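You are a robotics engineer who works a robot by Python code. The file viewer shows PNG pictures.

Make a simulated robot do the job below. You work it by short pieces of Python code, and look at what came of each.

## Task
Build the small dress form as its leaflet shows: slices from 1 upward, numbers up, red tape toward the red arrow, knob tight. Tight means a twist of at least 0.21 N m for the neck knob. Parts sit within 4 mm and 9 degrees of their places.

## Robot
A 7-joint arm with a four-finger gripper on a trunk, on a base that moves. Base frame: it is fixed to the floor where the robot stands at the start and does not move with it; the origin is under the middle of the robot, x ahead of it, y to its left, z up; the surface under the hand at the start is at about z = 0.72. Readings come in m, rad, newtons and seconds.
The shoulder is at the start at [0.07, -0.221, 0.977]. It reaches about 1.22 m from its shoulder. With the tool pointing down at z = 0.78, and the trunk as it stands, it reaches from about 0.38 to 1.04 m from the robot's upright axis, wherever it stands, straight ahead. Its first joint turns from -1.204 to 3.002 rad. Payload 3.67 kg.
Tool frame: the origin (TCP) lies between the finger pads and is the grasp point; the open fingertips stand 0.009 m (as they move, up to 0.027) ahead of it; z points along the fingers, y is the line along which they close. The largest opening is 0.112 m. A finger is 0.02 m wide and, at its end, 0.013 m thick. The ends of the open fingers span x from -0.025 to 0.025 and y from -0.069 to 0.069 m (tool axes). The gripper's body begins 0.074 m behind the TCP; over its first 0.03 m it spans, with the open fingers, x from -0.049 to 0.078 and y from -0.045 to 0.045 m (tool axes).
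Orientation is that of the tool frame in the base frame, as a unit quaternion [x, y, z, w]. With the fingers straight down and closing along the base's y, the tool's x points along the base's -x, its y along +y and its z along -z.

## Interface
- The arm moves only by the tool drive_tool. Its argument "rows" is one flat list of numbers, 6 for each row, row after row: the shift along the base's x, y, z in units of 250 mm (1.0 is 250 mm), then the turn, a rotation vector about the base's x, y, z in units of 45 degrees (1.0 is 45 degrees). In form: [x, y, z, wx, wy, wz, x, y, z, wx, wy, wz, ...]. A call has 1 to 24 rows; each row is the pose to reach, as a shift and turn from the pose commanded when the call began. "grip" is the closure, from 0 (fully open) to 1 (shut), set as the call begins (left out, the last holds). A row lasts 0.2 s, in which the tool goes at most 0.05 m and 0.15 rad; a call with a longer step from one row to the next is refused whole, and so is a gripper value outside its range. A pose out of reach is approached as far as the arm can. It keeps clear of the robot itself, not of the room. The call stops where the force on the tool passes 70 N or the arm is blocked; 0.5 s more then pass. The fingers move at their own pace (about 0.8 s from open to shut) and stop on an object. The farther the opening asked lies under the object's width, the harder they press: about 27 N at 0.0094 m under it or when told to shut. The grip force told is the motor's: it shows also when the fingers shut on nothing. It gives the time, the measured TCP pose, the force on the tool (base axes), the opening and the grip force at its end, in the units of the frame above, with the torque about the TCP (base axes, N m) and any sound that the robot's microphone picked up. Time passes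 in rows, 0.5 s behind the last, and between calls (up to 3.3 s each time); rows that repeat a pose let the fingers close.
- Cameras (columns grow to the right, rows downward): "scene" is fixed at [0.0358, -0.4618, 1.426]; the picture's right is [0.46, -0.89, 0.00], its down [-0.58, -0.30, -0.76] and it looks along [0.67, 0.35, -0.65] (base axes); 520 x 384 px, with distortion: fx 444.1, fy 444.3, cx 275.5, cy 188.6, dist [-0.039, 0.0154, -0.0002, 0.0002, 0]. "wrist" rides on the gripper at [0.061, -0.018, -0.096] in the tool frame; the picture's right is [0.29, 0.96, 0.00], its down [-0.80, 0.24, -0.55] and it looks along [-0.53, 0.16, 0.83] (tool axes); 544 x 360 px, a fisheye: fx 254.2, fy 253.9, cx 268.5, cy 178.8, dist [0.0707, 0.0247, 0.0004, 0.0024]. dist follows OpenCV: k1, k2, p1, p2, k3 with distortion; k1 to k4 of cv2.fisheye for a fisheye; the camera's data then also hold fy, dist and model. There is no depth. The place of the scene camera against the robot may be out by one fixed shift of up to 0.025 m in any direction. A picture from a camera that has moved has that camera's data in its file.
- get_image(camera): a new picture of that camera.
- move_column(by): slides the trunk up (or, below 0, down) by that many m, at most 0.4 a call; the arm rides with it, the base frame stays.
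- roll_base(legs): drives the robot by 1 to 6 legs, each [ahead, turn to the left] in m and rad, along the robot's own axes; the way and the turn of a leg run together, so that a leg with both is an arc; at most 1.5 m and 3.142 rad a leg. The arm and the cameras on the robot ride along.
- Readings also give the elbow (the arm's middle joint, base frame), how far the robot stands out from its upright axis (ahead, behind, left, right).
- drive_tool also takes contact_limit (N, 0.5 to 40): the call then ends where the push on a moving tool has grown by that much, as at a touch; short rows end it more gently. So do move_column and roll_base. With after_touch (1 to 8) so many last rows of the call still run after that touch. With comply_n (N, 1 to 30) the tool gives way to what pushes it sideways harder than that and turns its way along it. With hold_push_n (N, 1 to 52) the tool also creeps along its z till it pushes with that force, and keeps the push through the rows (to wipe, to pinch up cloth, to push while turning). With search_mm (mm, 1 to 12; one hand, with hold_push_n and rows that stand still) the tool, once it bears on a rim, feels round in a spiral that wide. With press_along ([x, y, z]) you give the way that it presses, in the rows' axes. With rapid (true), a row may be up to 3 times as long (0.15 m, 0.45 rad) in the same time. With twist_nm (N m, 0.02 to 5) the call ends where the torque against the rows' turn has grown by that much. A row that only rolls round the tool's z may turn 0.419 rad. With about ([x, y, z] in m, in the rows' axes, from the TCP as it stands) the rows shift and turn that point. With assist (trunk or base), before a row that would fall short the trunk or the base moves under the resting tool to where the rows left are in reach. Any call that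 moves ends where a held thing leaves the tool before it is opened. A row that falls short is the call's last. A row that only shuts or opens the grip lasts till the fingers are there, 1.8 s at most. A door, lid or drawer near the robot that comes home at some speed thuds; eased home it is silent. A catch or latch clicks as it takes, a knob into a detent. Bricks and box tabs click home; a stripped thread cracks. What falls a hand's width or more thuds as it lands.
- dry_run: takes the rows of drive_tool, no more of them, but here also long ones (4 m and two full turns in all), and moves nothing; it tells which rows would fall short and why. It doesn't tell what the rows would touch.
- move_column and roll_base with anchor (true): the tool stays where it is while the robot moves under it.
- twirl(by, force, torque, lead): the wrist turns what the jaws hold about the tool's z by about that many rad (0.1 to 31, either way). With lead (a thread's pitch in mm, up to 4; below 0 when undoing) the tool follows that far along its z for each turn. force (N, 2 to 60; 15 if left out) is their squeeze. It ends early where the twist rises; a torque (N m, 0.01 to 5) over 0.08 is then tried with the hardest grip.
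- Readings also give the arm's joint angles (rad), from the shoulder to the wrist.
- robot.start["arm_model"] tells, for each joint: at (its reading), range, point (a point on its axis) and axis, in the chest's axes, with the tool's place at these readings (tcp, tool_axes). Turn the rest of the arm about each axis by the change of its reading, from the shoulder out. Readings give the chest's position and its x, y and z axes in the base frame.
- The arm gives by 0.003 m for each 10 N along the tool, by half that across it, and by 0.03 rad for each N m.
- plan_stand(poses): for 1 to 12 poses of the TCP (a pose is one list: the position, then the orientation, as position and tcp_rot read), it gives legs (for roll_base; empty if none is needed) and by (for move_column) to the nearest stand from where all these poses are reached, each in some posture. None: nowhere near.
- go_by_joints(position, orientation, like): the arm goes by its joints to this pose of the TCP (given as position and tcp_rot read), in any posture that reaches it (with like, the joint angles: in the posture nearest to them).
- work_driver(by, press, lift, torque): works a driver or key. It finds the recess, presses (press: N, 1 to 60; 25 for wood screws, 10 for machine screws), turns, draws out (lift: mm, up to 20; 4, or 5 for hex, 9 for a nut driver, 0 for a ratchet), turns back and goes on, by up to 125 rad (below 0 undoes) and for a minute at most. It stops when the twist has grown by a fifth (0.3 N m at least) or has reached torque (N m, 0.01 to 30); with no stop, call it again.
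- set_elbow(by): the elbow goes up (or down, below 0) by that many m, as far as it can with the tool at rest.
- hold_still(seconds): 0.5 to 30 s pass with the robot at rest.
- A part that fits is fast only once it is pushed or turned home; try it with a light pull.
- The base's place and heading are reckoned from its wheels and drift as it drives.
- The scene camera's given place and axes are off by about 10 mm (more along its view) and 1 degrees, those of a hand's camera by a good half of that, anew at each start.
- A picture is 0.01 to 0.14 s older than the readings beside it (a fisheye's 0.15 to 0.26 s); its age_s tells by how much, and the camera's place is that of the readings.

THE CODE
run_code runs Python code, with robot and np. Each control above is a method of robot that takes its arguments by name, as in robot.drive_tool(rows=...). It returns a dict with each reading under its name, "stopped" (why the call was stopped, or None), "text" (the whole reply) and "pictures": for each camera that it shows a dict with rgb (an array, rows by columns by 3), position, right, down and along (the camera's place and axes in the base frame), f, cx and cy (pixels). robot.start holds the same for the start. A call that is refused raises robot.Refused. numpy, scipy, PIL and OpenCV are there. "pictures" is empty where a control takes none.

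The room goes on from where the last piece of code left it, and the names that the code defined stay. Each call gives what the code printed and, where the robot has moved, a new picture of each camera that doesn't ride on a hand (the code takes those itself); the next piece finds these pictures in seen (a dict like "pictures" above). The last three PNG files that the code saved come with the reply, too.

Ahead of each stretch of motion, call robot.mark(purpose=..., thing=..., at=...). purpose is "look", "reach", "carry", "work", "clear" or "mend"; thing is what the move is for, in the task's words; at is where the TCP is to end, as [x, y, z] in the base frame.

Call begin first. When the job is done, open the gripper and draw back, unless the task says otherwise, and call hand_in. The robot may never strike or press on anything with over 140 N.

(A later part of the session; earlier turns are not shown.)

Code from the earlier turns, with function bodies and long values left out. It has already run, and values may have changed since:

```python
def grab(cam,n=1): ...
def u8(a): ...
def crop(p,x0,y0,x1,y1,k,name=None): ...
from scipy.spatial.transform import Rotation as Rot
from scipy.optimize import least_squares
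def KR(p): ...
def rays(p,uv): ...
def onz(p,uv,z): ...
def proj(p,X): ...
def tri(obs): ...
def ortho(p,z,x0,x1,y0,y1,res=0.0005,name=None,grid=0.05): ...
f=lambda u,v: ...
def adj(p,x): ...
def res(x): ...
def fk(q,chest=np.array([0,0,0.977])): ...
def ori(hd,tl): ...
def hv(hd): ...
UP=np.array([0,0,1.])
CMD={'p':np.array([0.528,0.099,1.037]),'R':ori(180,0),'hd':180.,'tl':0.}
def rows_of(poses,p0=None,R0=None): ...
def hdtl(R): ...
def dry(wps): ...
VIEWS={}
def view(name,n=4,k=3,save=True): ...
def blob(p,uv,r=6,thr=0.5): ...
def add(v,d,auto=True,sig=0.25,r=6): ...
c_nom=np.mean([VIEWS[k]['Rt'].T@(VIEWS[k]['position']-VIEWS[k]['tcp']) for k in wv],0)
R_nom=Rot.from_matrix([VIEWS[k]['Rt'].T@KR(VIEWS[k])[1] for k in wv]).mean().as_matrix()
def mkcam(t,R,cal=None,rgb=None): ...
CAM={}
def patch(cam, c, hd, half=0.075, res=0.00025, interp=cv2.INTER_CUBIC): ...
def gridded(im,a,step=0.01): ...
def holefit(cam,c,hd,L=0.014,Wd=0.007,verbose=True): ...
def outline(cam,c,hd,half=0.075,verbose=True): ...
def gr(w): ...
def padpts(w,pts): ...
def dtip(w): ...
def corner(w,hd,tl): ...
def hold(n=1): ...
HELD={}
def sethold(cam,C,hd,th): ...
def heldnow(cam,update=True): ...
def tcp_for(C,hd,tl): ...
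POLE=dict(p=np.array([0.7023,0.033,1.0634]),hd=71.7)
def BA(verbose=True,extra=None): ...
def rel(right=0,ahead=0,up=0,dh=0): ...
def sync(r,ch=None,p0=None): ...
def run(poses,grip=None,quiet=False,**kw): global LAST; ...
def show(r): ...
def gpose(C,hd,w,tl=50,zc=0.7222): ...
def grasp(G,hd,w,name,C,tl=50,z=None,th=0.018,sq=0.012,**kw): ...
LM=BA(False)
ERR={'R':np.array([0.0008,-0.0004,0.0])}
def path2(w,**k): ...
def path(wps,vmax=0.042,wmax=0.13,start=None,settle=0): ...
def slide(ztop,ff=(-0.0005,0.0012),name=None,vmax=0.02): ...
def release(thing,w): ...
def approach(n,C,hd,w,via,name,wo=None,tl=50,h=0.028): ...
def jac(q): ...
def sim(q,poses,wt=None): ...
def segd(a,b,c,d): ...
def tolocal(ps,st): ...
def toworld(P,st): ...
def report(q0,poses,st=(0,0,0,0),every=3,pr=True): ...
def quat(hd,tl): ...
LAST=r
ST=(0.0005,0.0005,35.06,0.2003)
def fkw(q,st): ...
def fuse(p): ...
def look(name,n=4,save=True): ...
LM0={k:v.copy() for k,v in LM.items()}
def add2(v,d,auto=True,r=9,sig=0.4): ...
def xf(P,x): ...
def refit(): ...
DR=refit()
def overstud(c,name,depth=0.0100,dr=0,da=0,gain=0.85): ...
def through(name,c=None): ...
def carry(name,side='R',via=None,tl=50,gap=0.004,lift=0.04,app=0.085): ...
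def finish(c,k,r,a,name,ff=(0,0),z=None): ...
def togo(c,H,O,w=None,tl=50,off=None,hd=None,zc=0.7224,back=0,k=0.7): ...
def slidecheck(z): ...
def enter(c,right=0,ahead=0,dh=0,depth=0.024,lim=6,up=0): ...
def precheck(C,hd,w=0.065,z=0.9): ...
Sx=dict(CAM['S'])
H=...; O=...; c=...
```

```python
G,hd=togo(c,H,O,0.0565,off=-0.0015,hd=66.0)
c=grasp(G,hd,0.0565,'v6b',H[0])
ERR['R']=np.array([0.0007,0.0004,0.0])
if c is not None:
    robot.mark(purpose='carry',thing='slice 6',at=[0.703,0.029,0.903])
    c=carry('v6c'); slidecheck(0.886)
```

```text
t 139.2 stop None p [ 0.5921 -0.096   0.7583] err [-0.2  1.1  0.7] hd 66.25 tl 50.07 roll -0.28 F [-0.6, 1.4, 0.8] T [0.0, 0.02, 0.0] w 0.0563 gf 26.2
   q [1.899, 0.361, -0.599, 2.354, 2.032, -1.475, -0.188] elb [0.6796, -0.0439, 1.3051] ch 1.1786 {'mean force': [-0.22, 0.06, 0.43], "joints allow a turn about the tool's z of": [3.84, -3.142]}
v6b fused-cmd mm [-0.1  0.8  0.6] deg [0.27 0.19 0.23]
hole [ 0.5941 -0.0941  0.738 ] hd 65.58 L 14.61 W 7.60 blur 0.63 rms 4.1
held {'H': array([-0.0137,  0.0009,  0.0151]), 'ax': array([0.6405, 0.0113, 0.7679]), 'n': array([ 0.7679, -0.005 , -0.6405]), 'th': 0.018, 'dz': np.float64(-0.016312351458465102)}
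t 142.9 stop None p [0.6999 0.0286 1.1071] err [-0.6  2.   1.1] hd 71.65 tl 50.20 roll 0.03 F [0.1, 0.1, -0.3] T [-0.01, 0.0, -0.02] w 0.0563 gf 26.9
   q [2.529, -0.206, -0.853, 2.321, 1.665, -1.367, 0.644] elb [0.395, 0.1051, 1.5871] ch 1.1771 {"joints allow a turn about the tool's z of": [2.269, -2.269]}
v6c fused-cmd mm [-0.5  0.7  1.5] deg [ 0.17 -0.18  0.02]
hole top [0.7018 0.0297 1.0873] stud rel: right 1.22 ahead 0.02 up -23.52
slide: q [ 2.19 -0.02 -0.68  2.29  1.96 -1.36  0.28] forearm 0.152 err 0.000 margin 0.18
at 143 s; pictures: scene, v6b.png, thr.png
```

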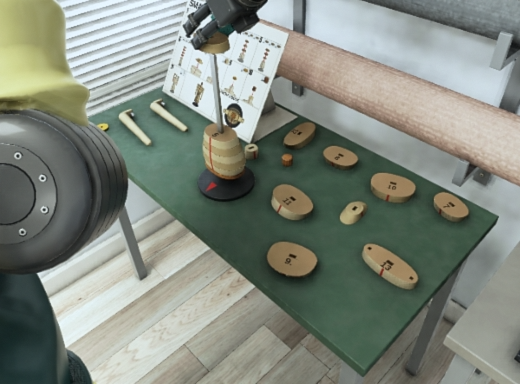

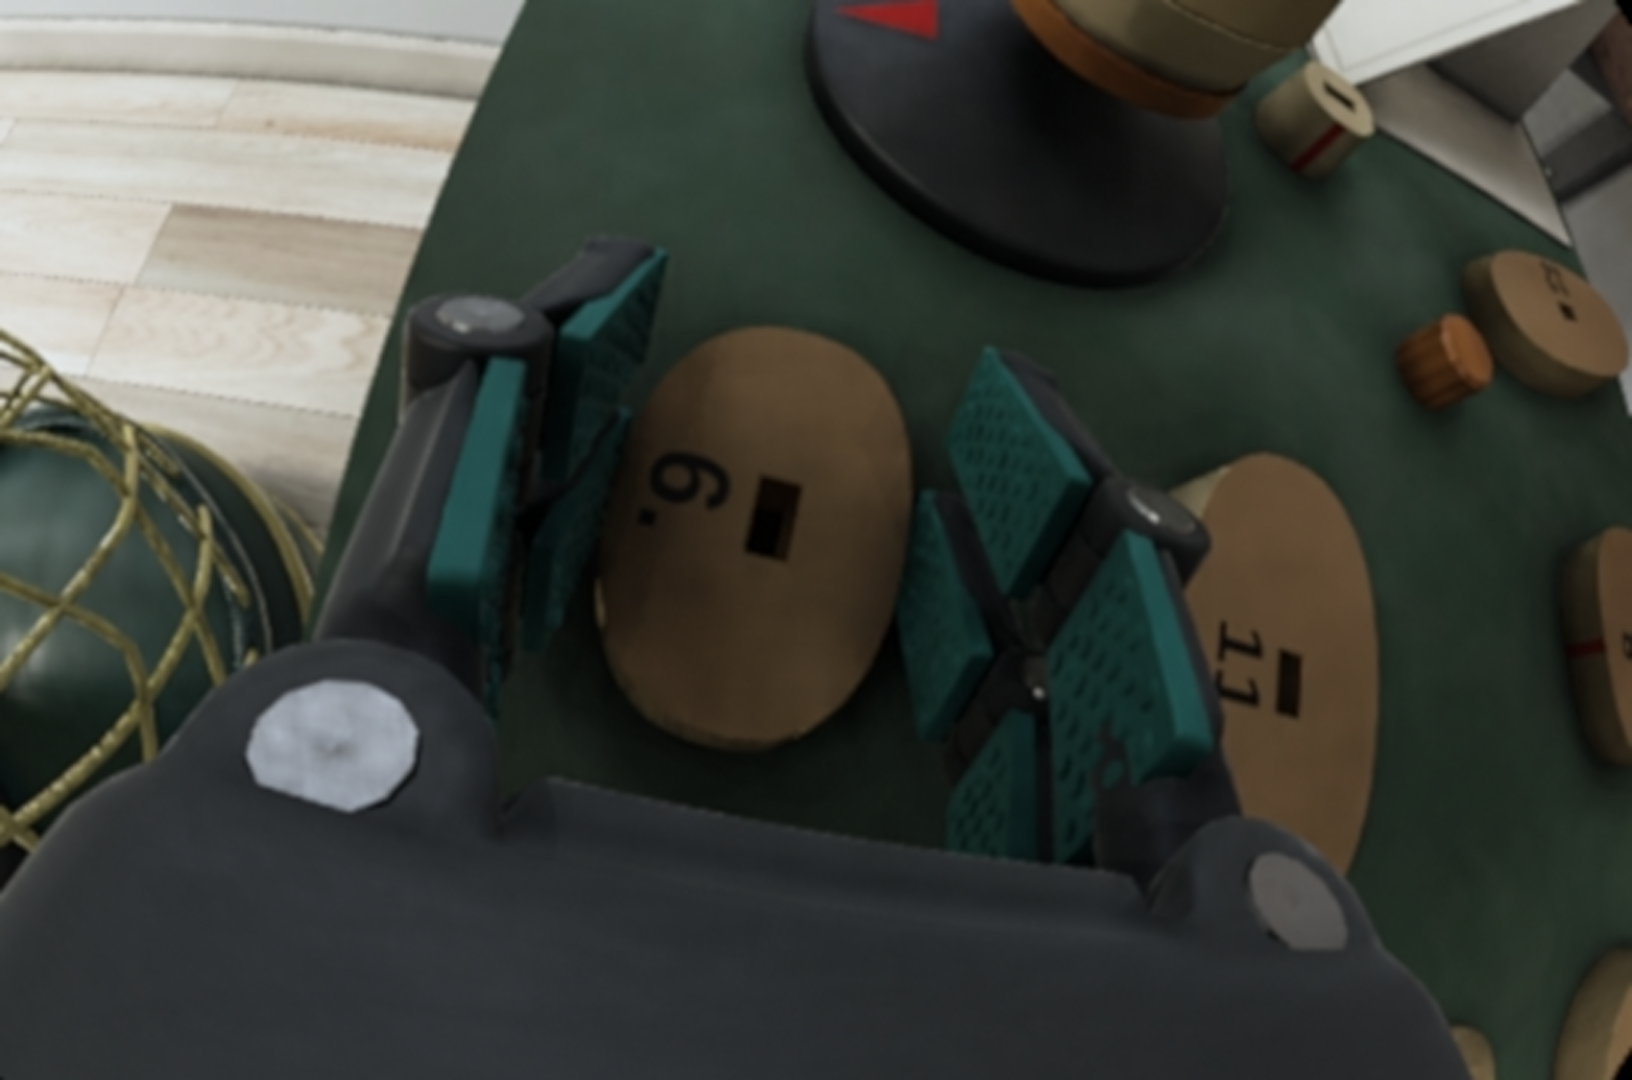

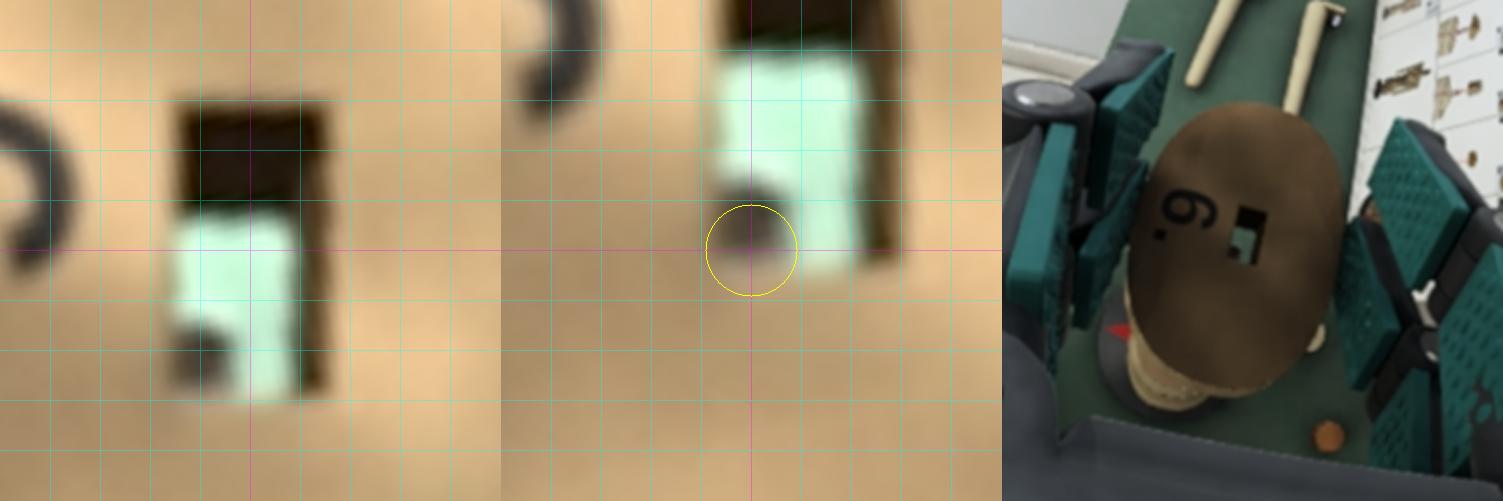

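```python
POLE['p']=POLE['p']+1e-3*(-0.8*hv(-18)+0.4*hv(72)); ERR['R']=np.array([0.0001,-0.0003,0.0005])
c=overstud(c,'v6d',gain=0,dr=-0.35,da=2.0)
```

```text
t 144.6 stop None p [0.6999 0.0302 1.0914] err [-0.9  1.6  0.9] hd 71.65 tl 50.20 roll 0.03 F [-1.0, -0.1, 0.0] T [0.05, 0.02, 0.01] w 0.0563 gf 26.9
   q [2.51, -0.192, -0.834, 2.325, 1.689, -1.356, 0.614] elb [0.4091, 0.1032, 1.5776] ch 1.1771 {"joints allow a turn about the tool's z of": [2.269, -2.443]}
v6d fused-cmd mm [0.  0.6 1.4] deg [ 0.14 -0.17  0.05]
hole top [0.7027 0.0316 1.0717] stud rel: right 0.24 ahead -1.69 up -7.91
at 145 s; pictures: scene, thr.png
```

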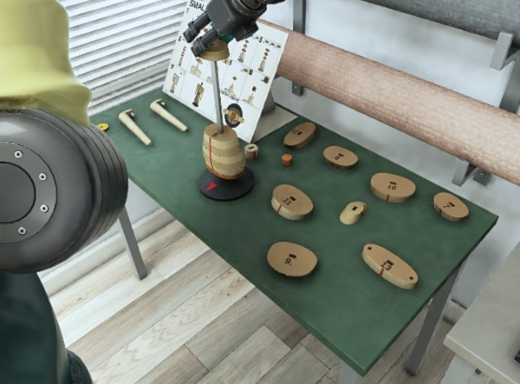

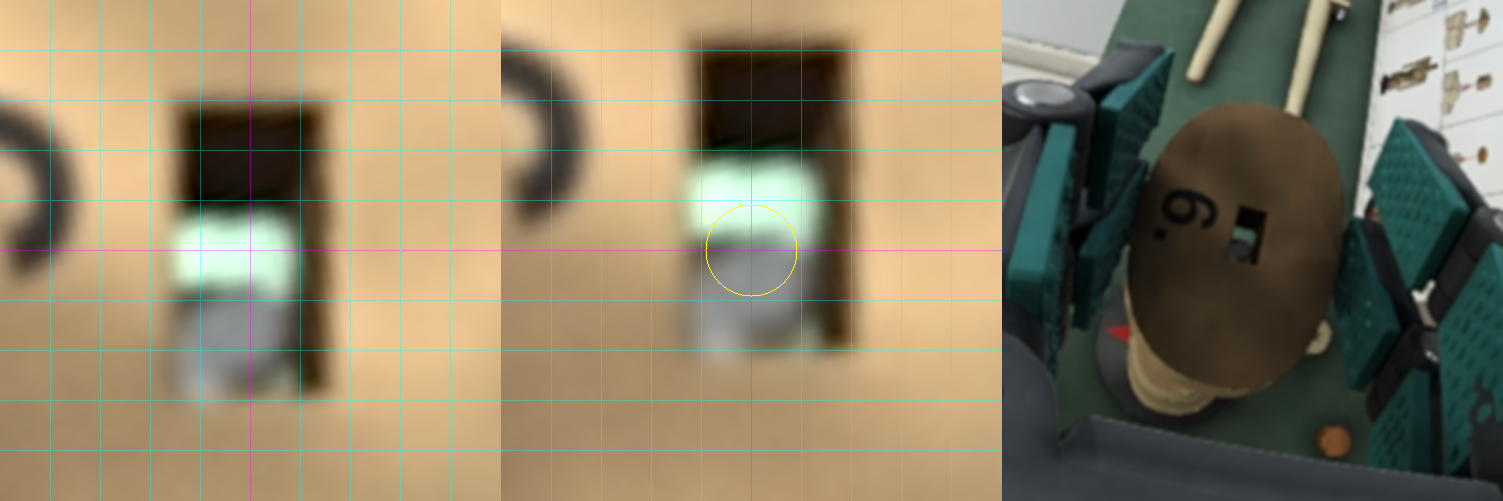

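```python
c=finish(c,6,0.0,-0.8,'v6e',ff=(0,0.0))
ok=precheck(LM['7'],53)
```

```text
t 146.0 stop None p [0.7003 0.0286 1.0784] err [-0.3  0.7  1.8] hd 71.62 tl 50.28 roll 0.09 F [-0.1, 0.6, 0.0] T [0.01, 0.0, 0.01] w 0.0563 gf 27.3
   q [2.487, -0.18, -0.829, 2.33, 1.71, -1.36, 0.585] elb [0.4193, 0.1069, 1.5728] ch 1.177 {"joints allow a turn about the tool's z of": [2.443, -3.142]}
t 148.8 stop None p [0.7002 0.0269 0.9078] err [-0.4 -1.   1.4] hd 71.65 tl 50.20 roll 0.03 F [-0.4, 0.0, -0.3] T [0.02, 0.01, 0.02] w 0.0563 gf 26.8
   q [2.229, 0.017, -0.651, 2.295, 1.941, -1.309, 0.265] elb [0.5524, 0.0789, 1.4686] ch 1.177 {"joints allow a turn about the tool's z of": [4.189, -3.491]}
v6e fused-cmd mm [ 0.1 -0.7  1.8] deg [ 0.15 -0.2  -0.02]
top at [0.7025 0.0295 0.888 ] wanted 0.886
sim q end [ 2.05 -0.16 -0.79  2.28  2.03 -1.55  0.37] forearm 0.133 err 0.000 margin 0.10
every row is in reach
at 149 s; pictures: scene, v6e.png, sc.png
```

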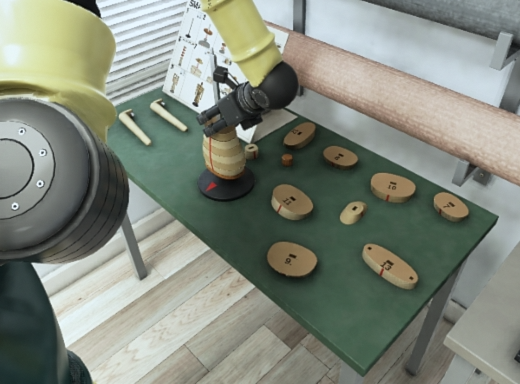

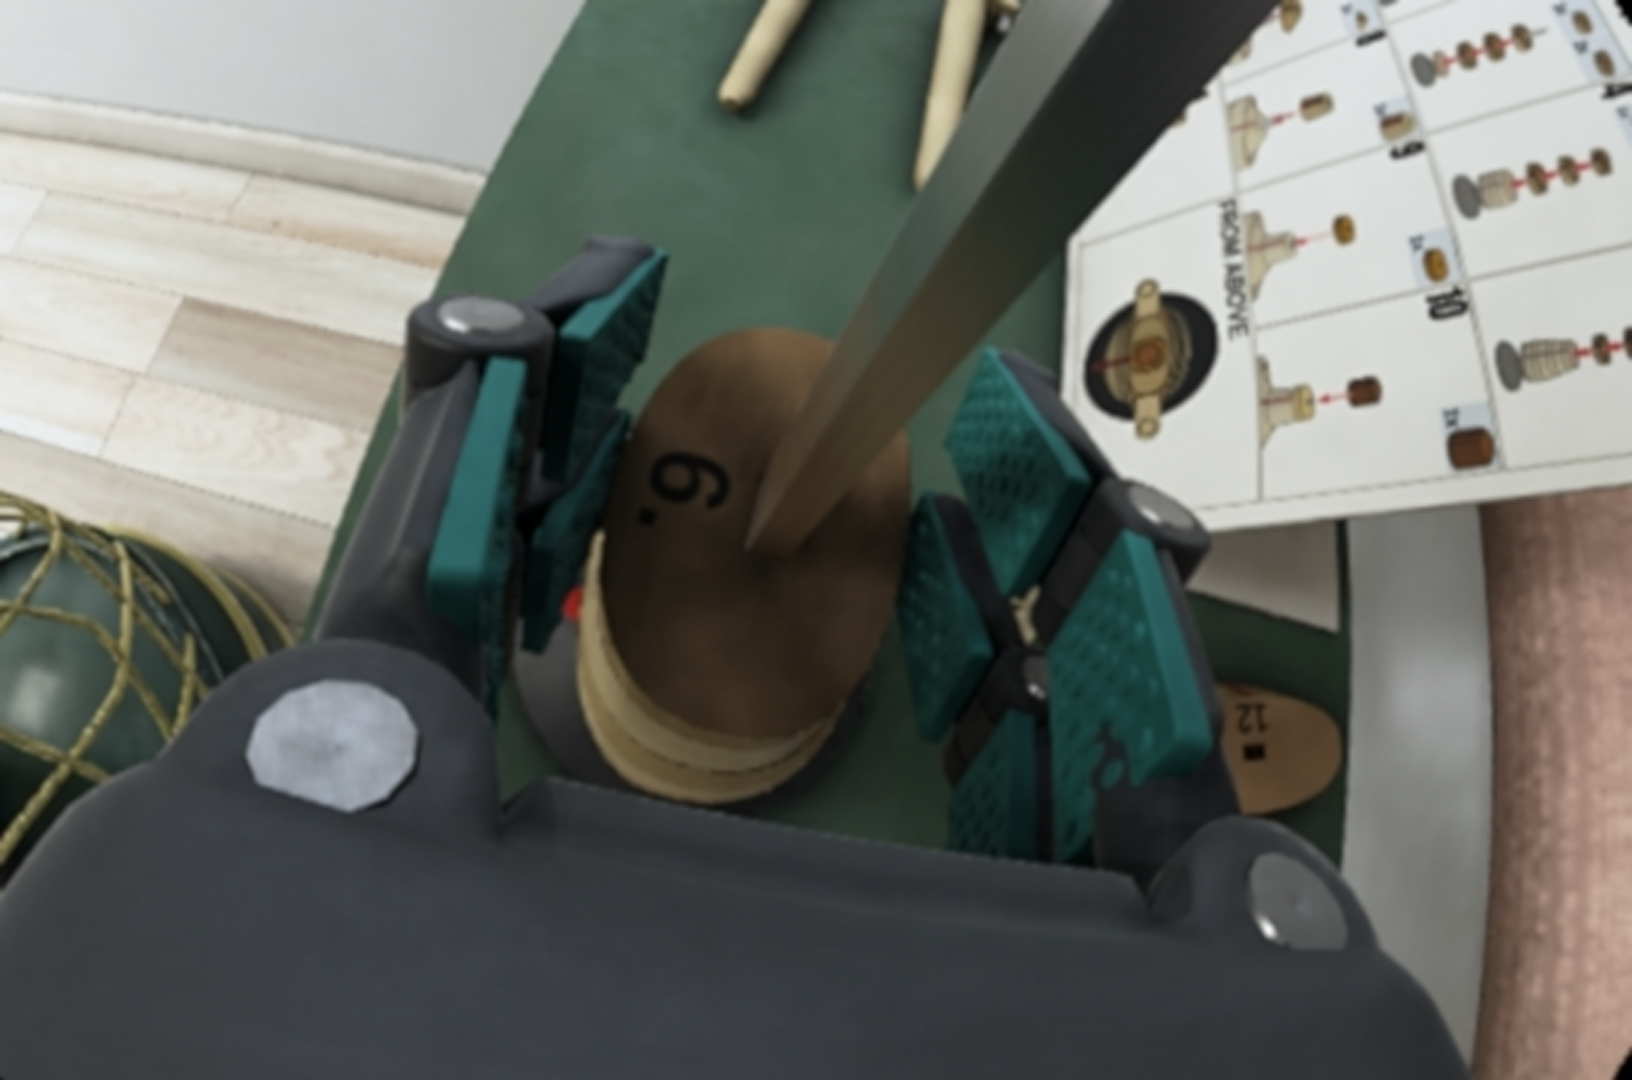

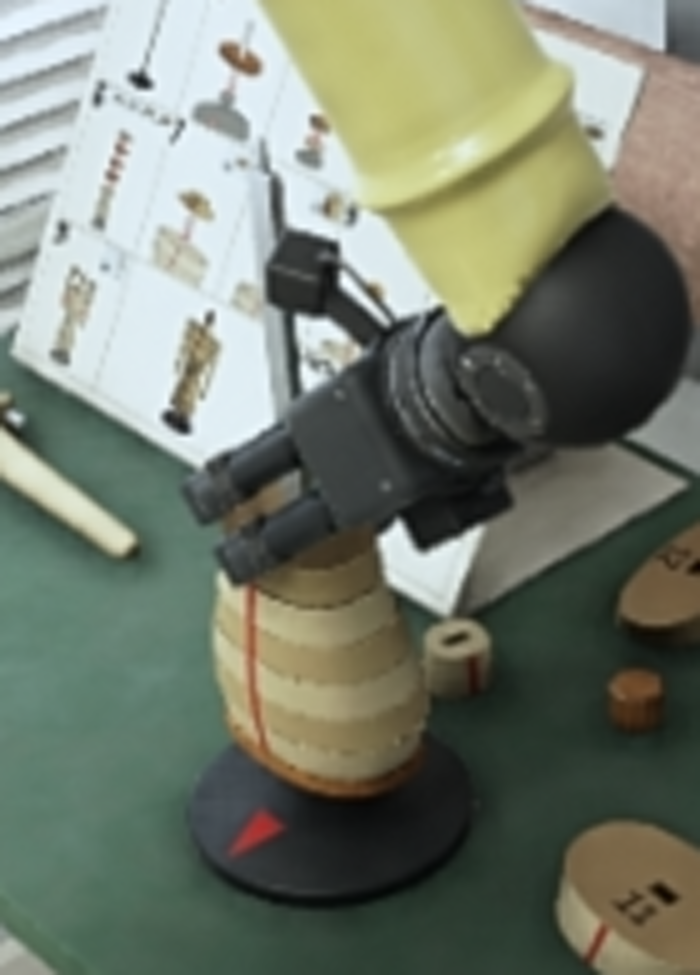

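```python
print('bracket tip',tri([(CAM['v1d'],f(1519,675)),(CAM['v1c'],f(1441,681)),(CAM['v1b'],f(1447,172)),(CAM['v1a'],f(1285,502))]))
print('bracket tip b',tri([(CAM['v1d'],f(1517,742)),(CAM['v1c'],f(1439,742)),(CAM['v1b'],f(1412,207))]))
# roll: cylinder along the table's direction, from silhouette rays
ax=hv(71.8); nn=hv(-18.2); L=[]
for cam,uvs in [(CAM['S'],[f(1100,343),f(1500,530),f(1100,186),f(1500,340)]),(CAM['vD'],[f(1395,220),f(1430,600)]),(CAM['vC'],[f(1281,200),f(1272,480),f(1490,400)]),(CAM['v1b'],[f(1450,375),f(1560,650)])]:
    for uv in uvs:
        d=rays(cam,uv)[0]; n=np.cross(d,ax); n/=np.linalg.norm(n); L.append((n,cam['position']))
o=least_squares(lambda x:[abs(n@(x[0]*nn+x[1]*UP-p))-x[2] for n,p in L],[1.05,0.9,0.05]); print('roll: dist along -18deg, z, r',o.x,np.round(o.fun,3))
for k in ('7','8','10','12'): print(k,LM0[k]@nn)
```

```text
bracket tip (array([ 0.9336, -0.4611,  0.7305]), [array([0.1 , 0.65]), array([0.51, 0.05]), array([ 0.11, -0.17]), array([-0.25, -0.38])])
bracket tip b (array([ 0.9235, -0.4804,  0.7324]), [array([0.47, 0.55]), array([-0.1 ,  0.04]), array([ 0.06, -0.45])])
roll: dist along -18deg, z, r [1.1132 0.8275 0.0662] [ 0.     0.001 -0.005 -0.004  0.     0.003  0.002 -0.002  0.005 -0.005  0.004]
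7 0.9504360476551587
8 0.9186502969346925
10 0.9196850182679883
12 0.9164884229505172
at 149 s; pictures: none, as the robot has not moved
```

```python
release('slice 6',0.074)
c,H,O=approach('slice 7',LM['7'],53,0.06,[rel(0,-65,15)],'v7a',wo=0.076)
```

```text
t 154.2 stop None p [ 0.8383 -0.4811  0.7866] err [-2.2  1.   1.7] hd 53.22 tl 50.36 roll -0.07 F [0.2, 0.2, -0.5] T [0.03, -0.03, -0.01] w 0.0761 gf 0.0
   q [2.018, 0.82, -0.977, 1.59, 1.669, -1.433, 0.431] elb [0.6684, -0.2878, 1.3001] ch 1.1771 {"joints allow a turn about the tool's z of": [2.443, -3.491]}
v7a fused-cmd mm [-3.1  3.7  6.5] deg [ 0.02 -0.39  0.1 ]
hole [ 0.8413 -0.476   0.738 ] hd 51.85 L 14.75 W 7.75 blur 0.80 rms 4.7
outline [ 0.8396 -0.4746  0.738 ] hd 53.08 long 86.5 short 61.5
outline centre right of hole by -2.2 mm
at 154 s; pictures: scene, v7a.png, plan.png
```

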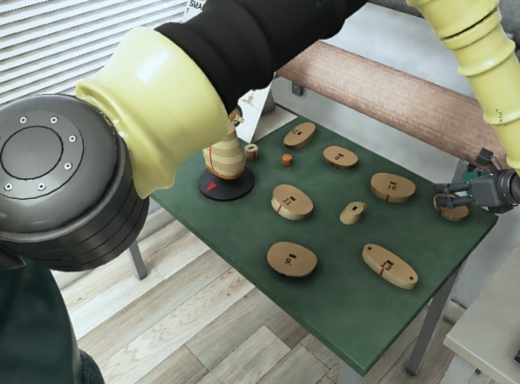

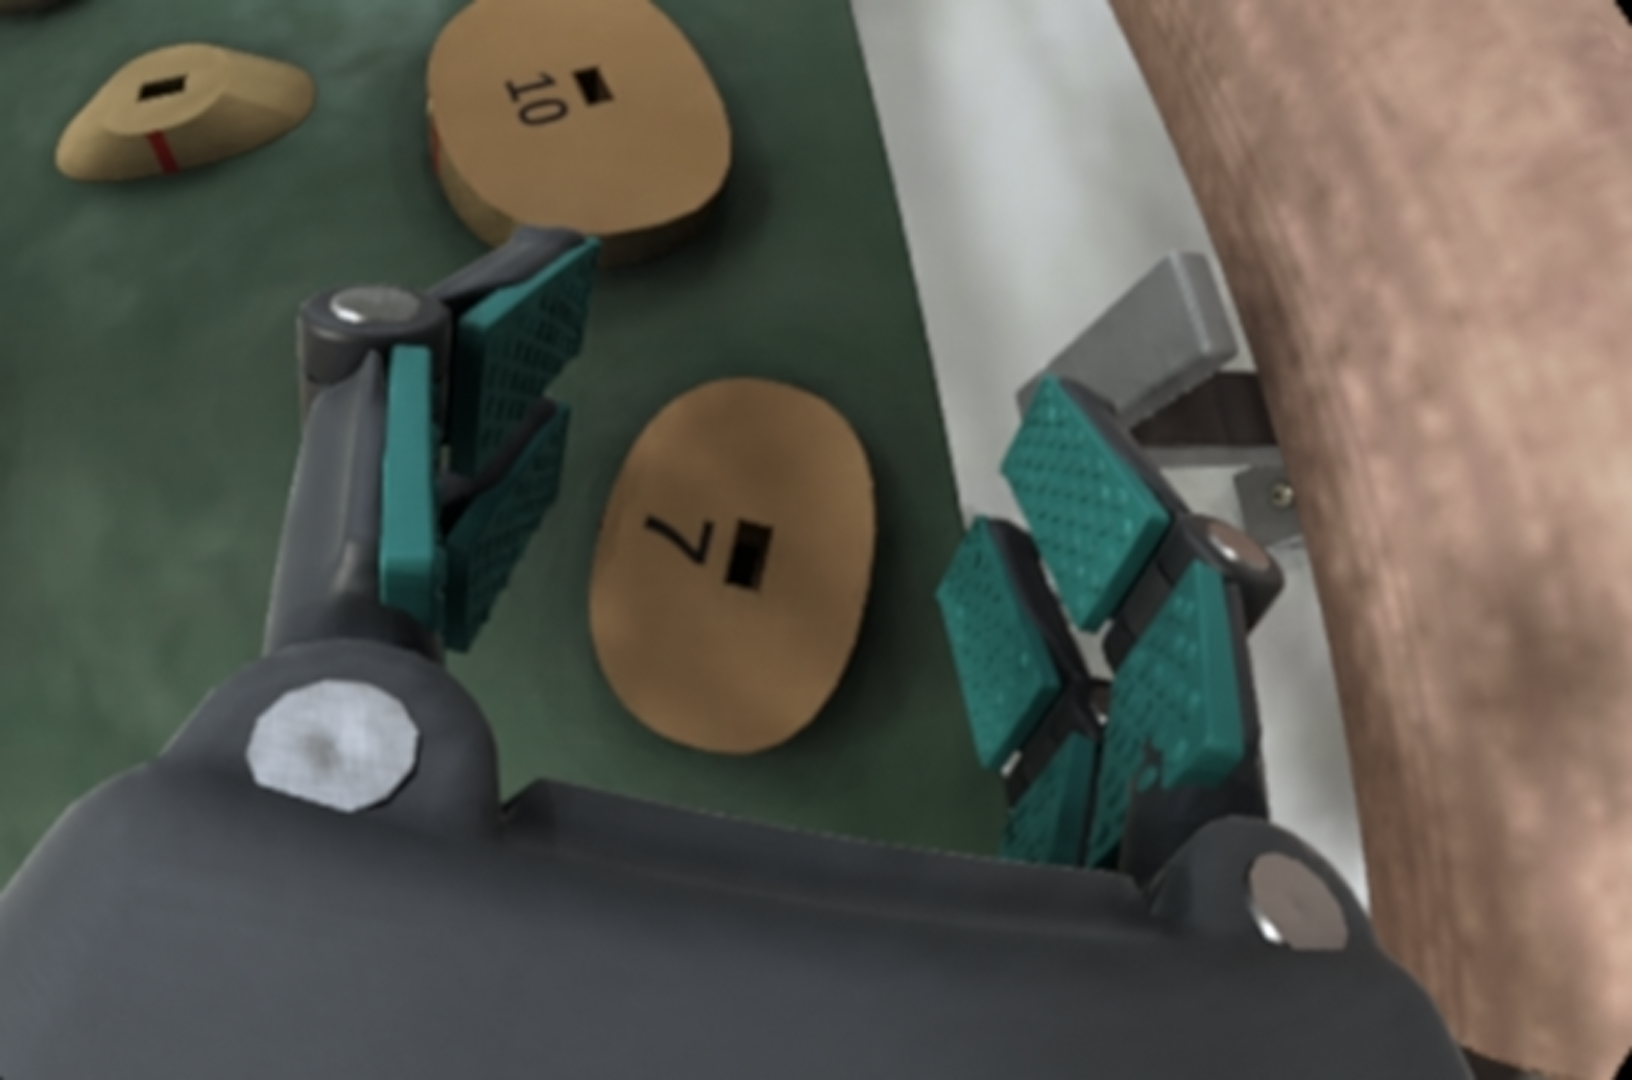

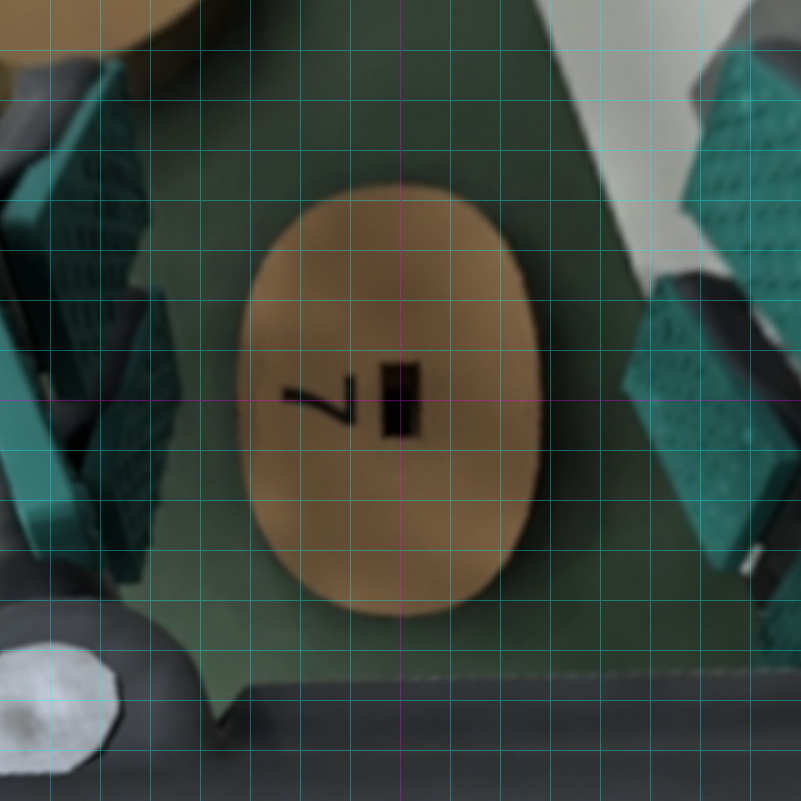

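```python
for k in ['v5a','v5b','v6a','v6b','v6c','v6e','v7a']:
    p=VIEWS[k]; R2=KR(p)[1]@R_nom.T; t2=p['position']-R2@c_nom; t3,R3=fkw(p['q'],ST)
    print(k,'tcp',np.round((p['tcp']-p['cp'])*1e3,1),'cam',np.round((t2-p['cp'])*1e3,1),'fk',np.round((t3-p['cp'])*1e3,1))
print(LAST['text'])
```

```text
v5a tcp [ 2.6  3.  -2.1] cam [ 2.1  2.1 -1.1] fk [ 1.4  2.9 -0.1]
v5b tcp [ 1.4  2.  -1. ] cam [-0.5 -0.3  0.1] fk [ 0.3  2.3 -0.3]
v6a tcp [-1.7  0.3 -0.3] cam [-0.2 -1.9 -0.3] fk [-1.5  1.3 -0.1]
v6b tcp [-0.2  1.1  0.7] cam [-0.6  0.4  1. ] fk [0.4 2.4 0.3]
v6c tcp [-0.6  2.   1.1] cam [-1.  -0.   1.9] fk [-0.1  1.7  1.7]
v6e tcp [-0.4 -1.   1.4] cam [ 0.6 -0.8  1.5] fk [-0.1  1.2  2.7]
v7a tcp [-2.2  1.   1.7] cam [-0.2 -0.1  2.9] fk [-7.3 12.2 15.8]
time_s: 154.2
position: [0.8383, -0.4811, 0.7866]
tcp_rot: [0.809, 0.405, 0.38, -0.191]
force: [0.2, 0.2, -0.5]
torque: [0.03, -0.03, -0.01]
width: 0.0761
gripper_force: 0.0
joint angles: [2.018, 0.82, -0.977, 1.59, 1.669, -1.433, 0.431]
elbow: [0.6684, -0.2878, 1.3001]
joints allow a turn about the tool's z of: [2.443, -3.491]
trunk travel left (down, up): [-0.626, 0.214]
robot x, y, heading: [0.0013, 0.0002, 0.609]
stands out: [0.473, 0.28, 0.3, 0.994]
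chest position: [0.0097, -0.0149, 1.1771]
chest axes: [[0.8188, 0.5741, -0.0002], [-0.574, 0.8187, 0.015], [0.0088, -0.0122, 0.9999]]
at 154 s; pictures: none, as the robot has not moved
```

```python
r=robot.hold_still(seconds=0.5); LAST=r; print(r['text'])
```

```text
time_s: 154.7
position: [0.8402, -0.4825, 0.7852]
tcp_rot: [0.81, 0.405, 0.38, -0.191]
force: [0.7, 0.7, 0.0]
mean force: [0.22, 0.38, -0.33]
torque: [0.0, 0.03, 0.01]
width: 0.0761
gripper_force: 0.1
joint angles: [2.009, 0.831, -0.969, 1.571, 1.663, -1.433, 0.442]
elbow: [0.6657, -0.2964, 1.2933]
trunk travel left (down, up): [-0.626, 0.214]
robot x, y, heading: [0.0012, 0.0002, 0.609]
stands out: [0.47, 0.28, 0.3, 0.996]
chest position: [0.0074, -0.0104, 1.1768]
chest axes: [[0.8188, 0.5741, -0.0002], [-0.5741, 0.8187, 0.0109], [0.0064, -0.0088, 0.9999]]
at 155 s; pictures: scene
```

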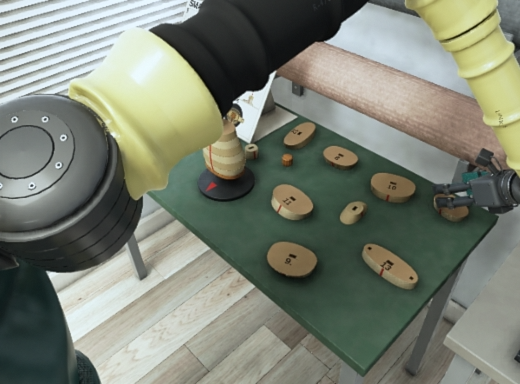

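```python
robot.mark(purpose='reach',thing='slice 7',at=[0.84,-0.482,0.757])
r=robot.roll_base(legs=[[0.0,-0.611]],anchor=True); LAST=r; print(r['text'])
```

```text
time_s: 160.5
position: [0.8451, -0.4748, 0.7835]
tcp_rot: [0.809, 0.408, 0.377, -0.193]
force: [0.0, 0.2, 0.8]
torque: [0.02, 0.01, 0.0]
width: 0.0761
gripper_force: 0.1
joint angles: [1.871, 0.241, -0.52, 1.389, 1.606, -1.23, 0.635]
elbow: [0.5597, -0.3605, 1.2909]
trunk travel left (down, up): [-0.624, 0.216]
robot x, y, heading: [-0.0015, -0.0017, 0.01]
stands out: [0.9, 0.28, 0.3, 0.68]
chest position: [0.001, -0.0011, 1.1755]
chest axes: [[1.0, 0.0082, -0.0004], [-0.0082, 1.0, 0.0007], [0.0004, -0.0007, 1.0]]
at 161 s; pictures: scene
```

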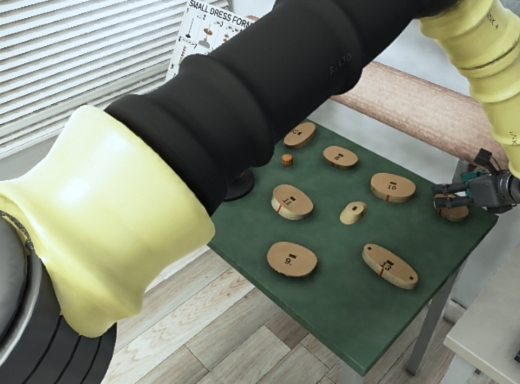

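```python
r=robot.hold_still(seconds=0.5); LAST=r; show(r); print(r['chest axes'],r['chest position'],r['robot x, y, heading'])
def fkc(q,cp,ca):
    t,R,P,_=fk(q,chest=np.zeros(3)); A=np.array(ca).T; U,_,Vt=np.linalg.svd(A); A=U@Vt
    return A@t+np.array(cp),A@R
_fuse_old=fuse; FKE=[]
def fuse(p):
    if 'ca' not in p: return _fuse_old(p)
    R2=KR(p)[1]@R_nom.T; t2=p['position']-R2@c_nom; t3,R3=fkc(p['q'],p['chp'],p['ca']); b=np.sum(FKE+[np.zeros(3)],0)/(1+len(FKE))
    return 0.35*p['tcp']+0.35*t2+0.3*(t3+b), Rot.from_matrix([p['Rt'],R2,R3]).mean().as_matrix()
def look(name,n=4,save=True):
    p=view(name,n,save=save); p['ca']=LAST['chest axes']; p['chp']=LAST['chest position']; R2=KR(p)[1]@R_nom.T
    FKE.append((p['tcp']+p['position']-R2@c_nom)/2-fkc(p['q'],p['chp'],p['ca'])[0])
    t,R=fuse(p); CAM[name]=mkcam(t,R,rgb=p['rgb'])
    print(name,'fused-cmd mm',np.round((t-CMD['p'])*1e3,1),'deg',np.round(np.degrees(Rot.from_matrix(R@CMD['R'].T).as_rotvec()),2),'fk',np.round(FKE[-1]*1e3,1),'lean',p['ca'][2][:2])
    return CAM[name]
c=look('v7b')
for n in ('7','10','sh'): print(n,proj(c,LM0[n])*3+1)
```

```text
t 161.0 stop None p [ 0.8451 -0.4748  0.7835] err [ 4.6  7.3 -1.4] hd 53.65 tl 50.11 roll -0.27 F [0.4, -0.3, -0.6] T [-0.03, 0.04, 0.01] w 0.0761 gf 0.1
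   q [1.871, 0.241, -0.52, 1.389, 1.606, -1.232, 0.635] elb [0.5597, -0.3605, 1.2909] ch 1.1755 {'mean force': [0.14, 0.08, -0.04]}
[[1.0, 0.0085, -0.0003], [-0.0085, 1.0, 0.0007], [0.0003, -0.0007, 1.0]] [0.0009, -0.0011, 1.1755] [-0.0015, -0.0017, 0.01]
v7b fused-cmd mm [ 3.5  7.4 -1.4] deg [0.26 0.12 0.75] fk [-0.2 -0.9 -0.8] lean [0.0003, -0.0007]
7 [[745.9595 562.3158]]
10 [[591.4716  78.2964]]
sh [[154.6954  81.024 ]]
at 161 s; pictures: scene, v7b.png
```

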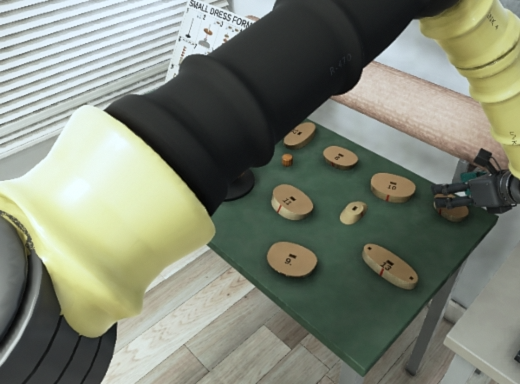

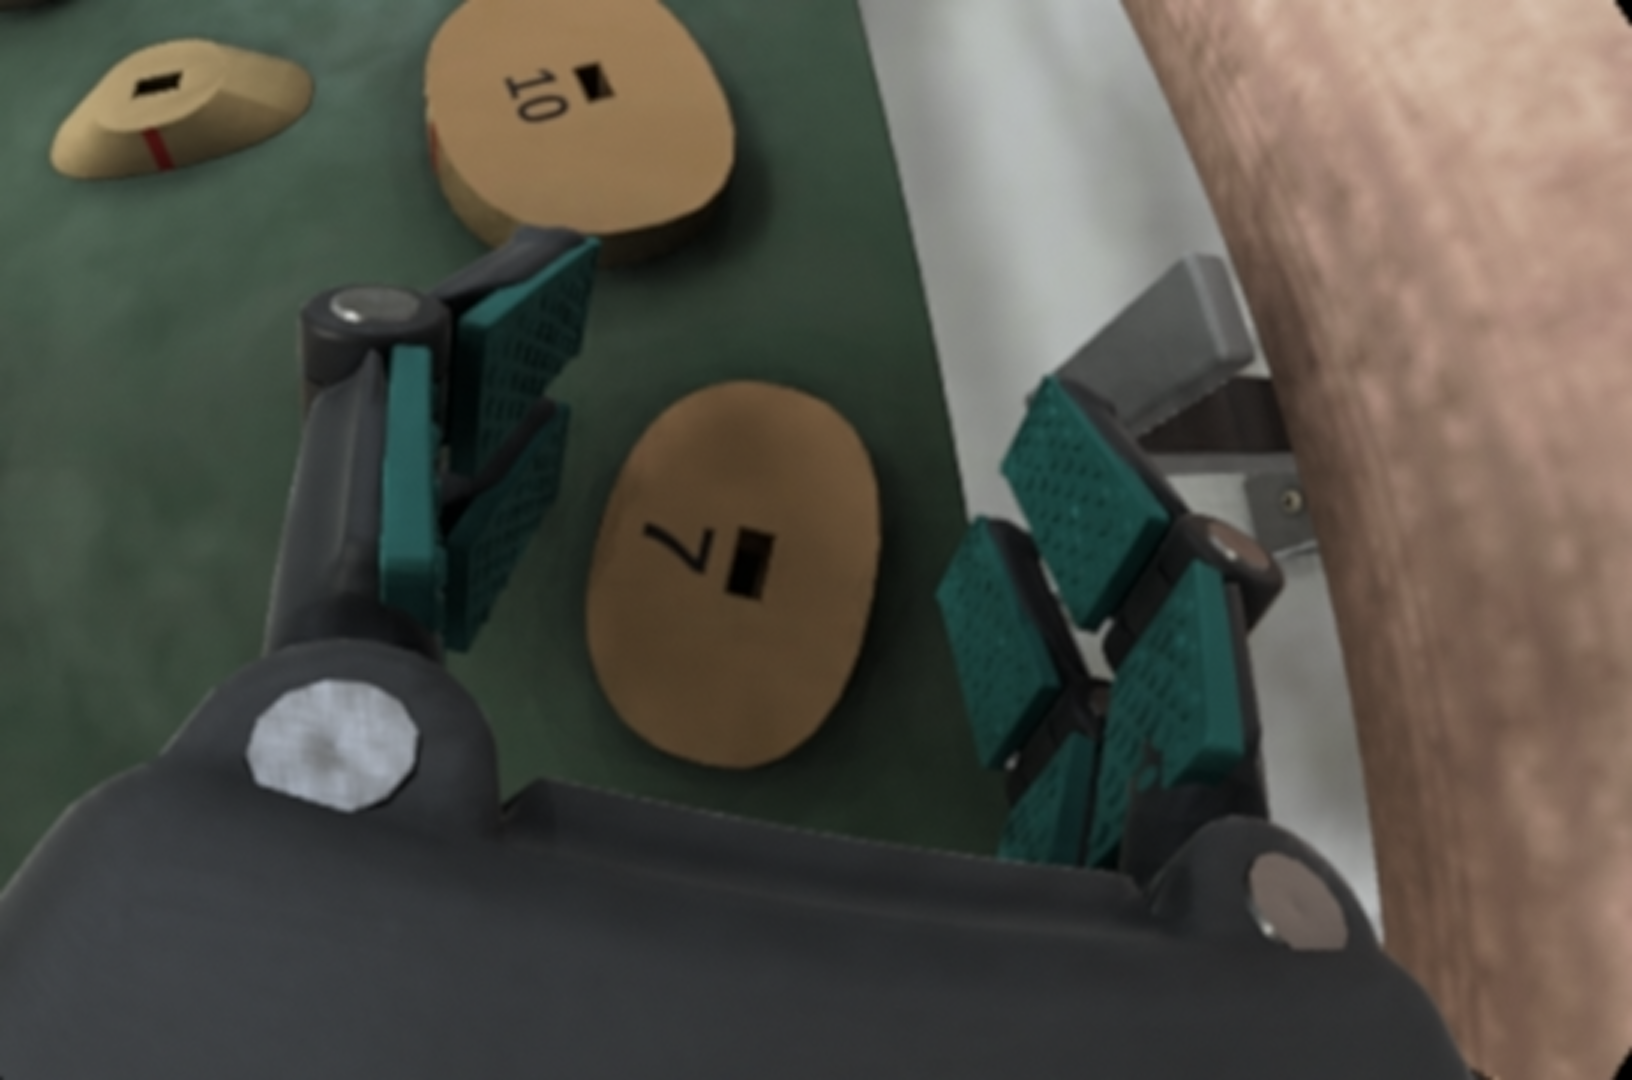

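```python
ST=(0.001,-0.001,0.48,0.199)
CMD.update(p=c['t'].copy(),hd=53.7,tl=50,R=ori(53.7,50))
OB2=[]; add2('v7b',{'7':(750,564),'10':(594,82),'sh':(157,85)},r=16); DR=refit()
H=holefit(c,LM['7'],53); O=outline(c,LM['7'],53)
G,hd=togo(c,H,O,0.0595,off=-0.0022,hd=53.2)
c=grasp(G,hd,0.0595,'v7c',H[0])
ERR['R']=np.array([0.0003,0.0003,0.0])
W=[(CMD['p']+[0,0,0.05],hd,50),(np.array([0.677,-0.05,1.115]),72,50),(np.array([0.703,0.03,1.1]),72,50),(np.array([0.703,0.03,0.92]),72,50)]
print(report(LAST['joint angles'],path(W),ST,every=6)[1:]); dry(W);
```

```text
drift [-0.     -0.0015  0.0013] cost 2.3202601902342543 6
{'p': array([0.7021, 0.0335, 1.0638]), 'hd': np.float64(72.07469989031993)}
hole [ 0.845  -0.4752  0.7382] hd 52.41 L 14.48 W 7.45 blur 0.74 rms 3.8
outline [ 0.8432 -0.4738  0.7382] hd 53.30 long 84.0 short 59.5
t 163.4 stop None p [ 0.8395 -0.4765  0.7597] err [-2.2 -0.7  2.6] hd 53.26 tl 50.17 roll -0.28 F [-0.2, -0.2, 1.2] T [-0.02, 0.0, 0.02] w 0.0585 gf 26.6
   q [1.84, 0.26, -0.496, 1.375, 1.614, -1.213, 0.616] elb [0.5613, -0.3666, 1.2764] ch 1.1755 {'mean force': [-0.02, -0.16, 0.52], "joints allow a turn about the tool's z of": [2.269, -3.665]}
v7c fused-cmd mm [-1.5 -0.7  3. ] deg [0.29 0.11 0.06] fk [ 0.4 -0.3  0.6] lean [0.0004, -0.0006]
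hole [ 0.8441 -0.4744  0.738 ] hd 53.63 L 14.60 W 7.58 blur 0.63 rms 4.0
held {'H': array([-0.0143,  0.002 ,  0.0173]), 'ax': array([ 0.6405, -0.0065,  0.7679]), 'n': array([ 0.7679, -0.0045, -0.6405]), 'th': 0.018, 'dz': np.float64(-0.016312351458465102)}
0 [ 0.842 -0.476  0.777] 53 50 [ 1.87  0.25 -0.51  1.39  1.61 -1.21  0.62] e0.000 elb [ 0.56 -0.36  1.29] wr [ 0.74 -0.61  0.92] fore 0.479 hand 0.528
6 [ 0.784 -0.372  0.977] 60 50 [ 2.24  0.05 -0.58  1.76  1.5  -1.28  0.63] e0.000 elb [ 0.5  -0.26  1.47] wr [ 0.7  -0.52  1.12] fore 0.495 hand 0.414
12 [ 0.7   -0.175  1.09 ] 69 50 [ 2.54 -0.24 -0.43  2.05  1.5  -1.29  0.67] e0.000 elb [ 0.39 -0.11  1.58] wr [ 0.64 -0.33  1.23] fore 0.409 hand 0.210
18 [0.703 0.03  1.074] 72 50 [ 2.61 -0.38 -0.09  2.04  1.68 -1.09  0.77] e0.000 elb [ 0.35 -0.03  1.57] wr [ 0.65 -0.13  1.22] fore 0.231 hand 0.011
23 [0.703 0.03  0.92 ] 72 50 [ 2.34 -0.38 -0.1   2.02  1.87 -1.06  0.5 ] e0.000 elb [ 0.45 -0.03  1.49] wr [ 0.65 -0.13  1.06] fore 0.172 hand 0.004
(np.float64(0.1722163306346769), np.float64(7.834212173959238e-05), np.float64(0.016573947780220477))
every row is in reach
at 163 s; pictures: scene, v7c.png
```

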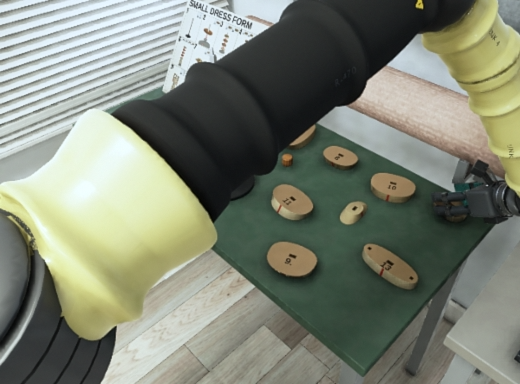

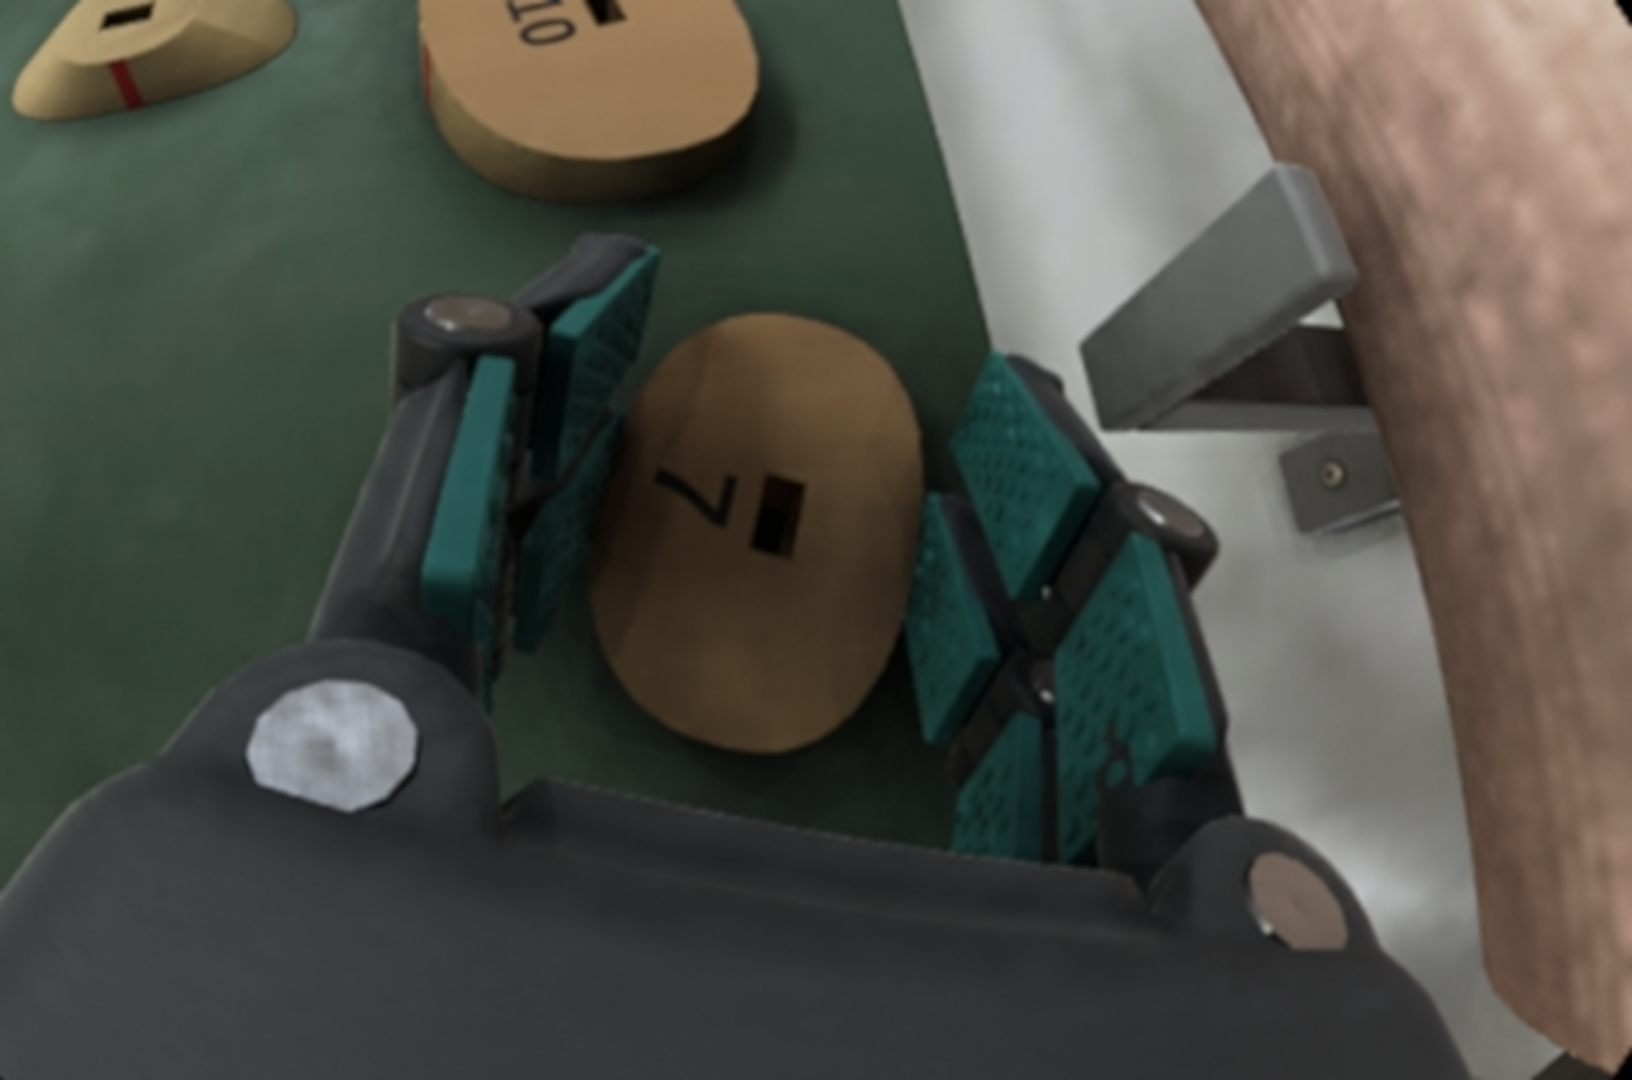

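```python
CMD['p']=CMD['p']+np.array([-0.001,-0.0003,0.002])
robot.mark(purpose='carry',thing='slice 7',at=[0.702,0.033,0.923])
c=carry('v7d'); slidecheck(0.904)
```

```text
t 168.4 stop None p [0.6978 0.0299 1.1097] err [-0.9 -0.1  1.8] hd 72.26 tl 49.98 roll -0.46 F [0.0, -0.4, 0.1] T [-0.03, -0.02, 0.01] w 0.0585 gf 26.7
   q [2.674, -0.145, 0.075, 2.037, 1.477, -0.852, 0.853] elb [0.3357, -0.1372, 1.6197] ch 1.1752 {"joints allow a turn about the tool's z of": [2.094, -5.934]}
v7d fused-cmd mm [-0.2 -0.9  1.9] deg [0.09 0.44 0.21] fk [-0.4 -0.7  0.9] lean [0.0001, -0.0004]
hole top [0.7015 0.0324 1.0877] stud rel: right 0.30 ahead 1.28 up -23.88
slide: q [ 2.34 -0.12  0.09  2.03  1.77 -0.79  0.4 ] forearm 0.174 err 0.000 margin 0.26
at 168 s; pictures: scene, thr.png
```

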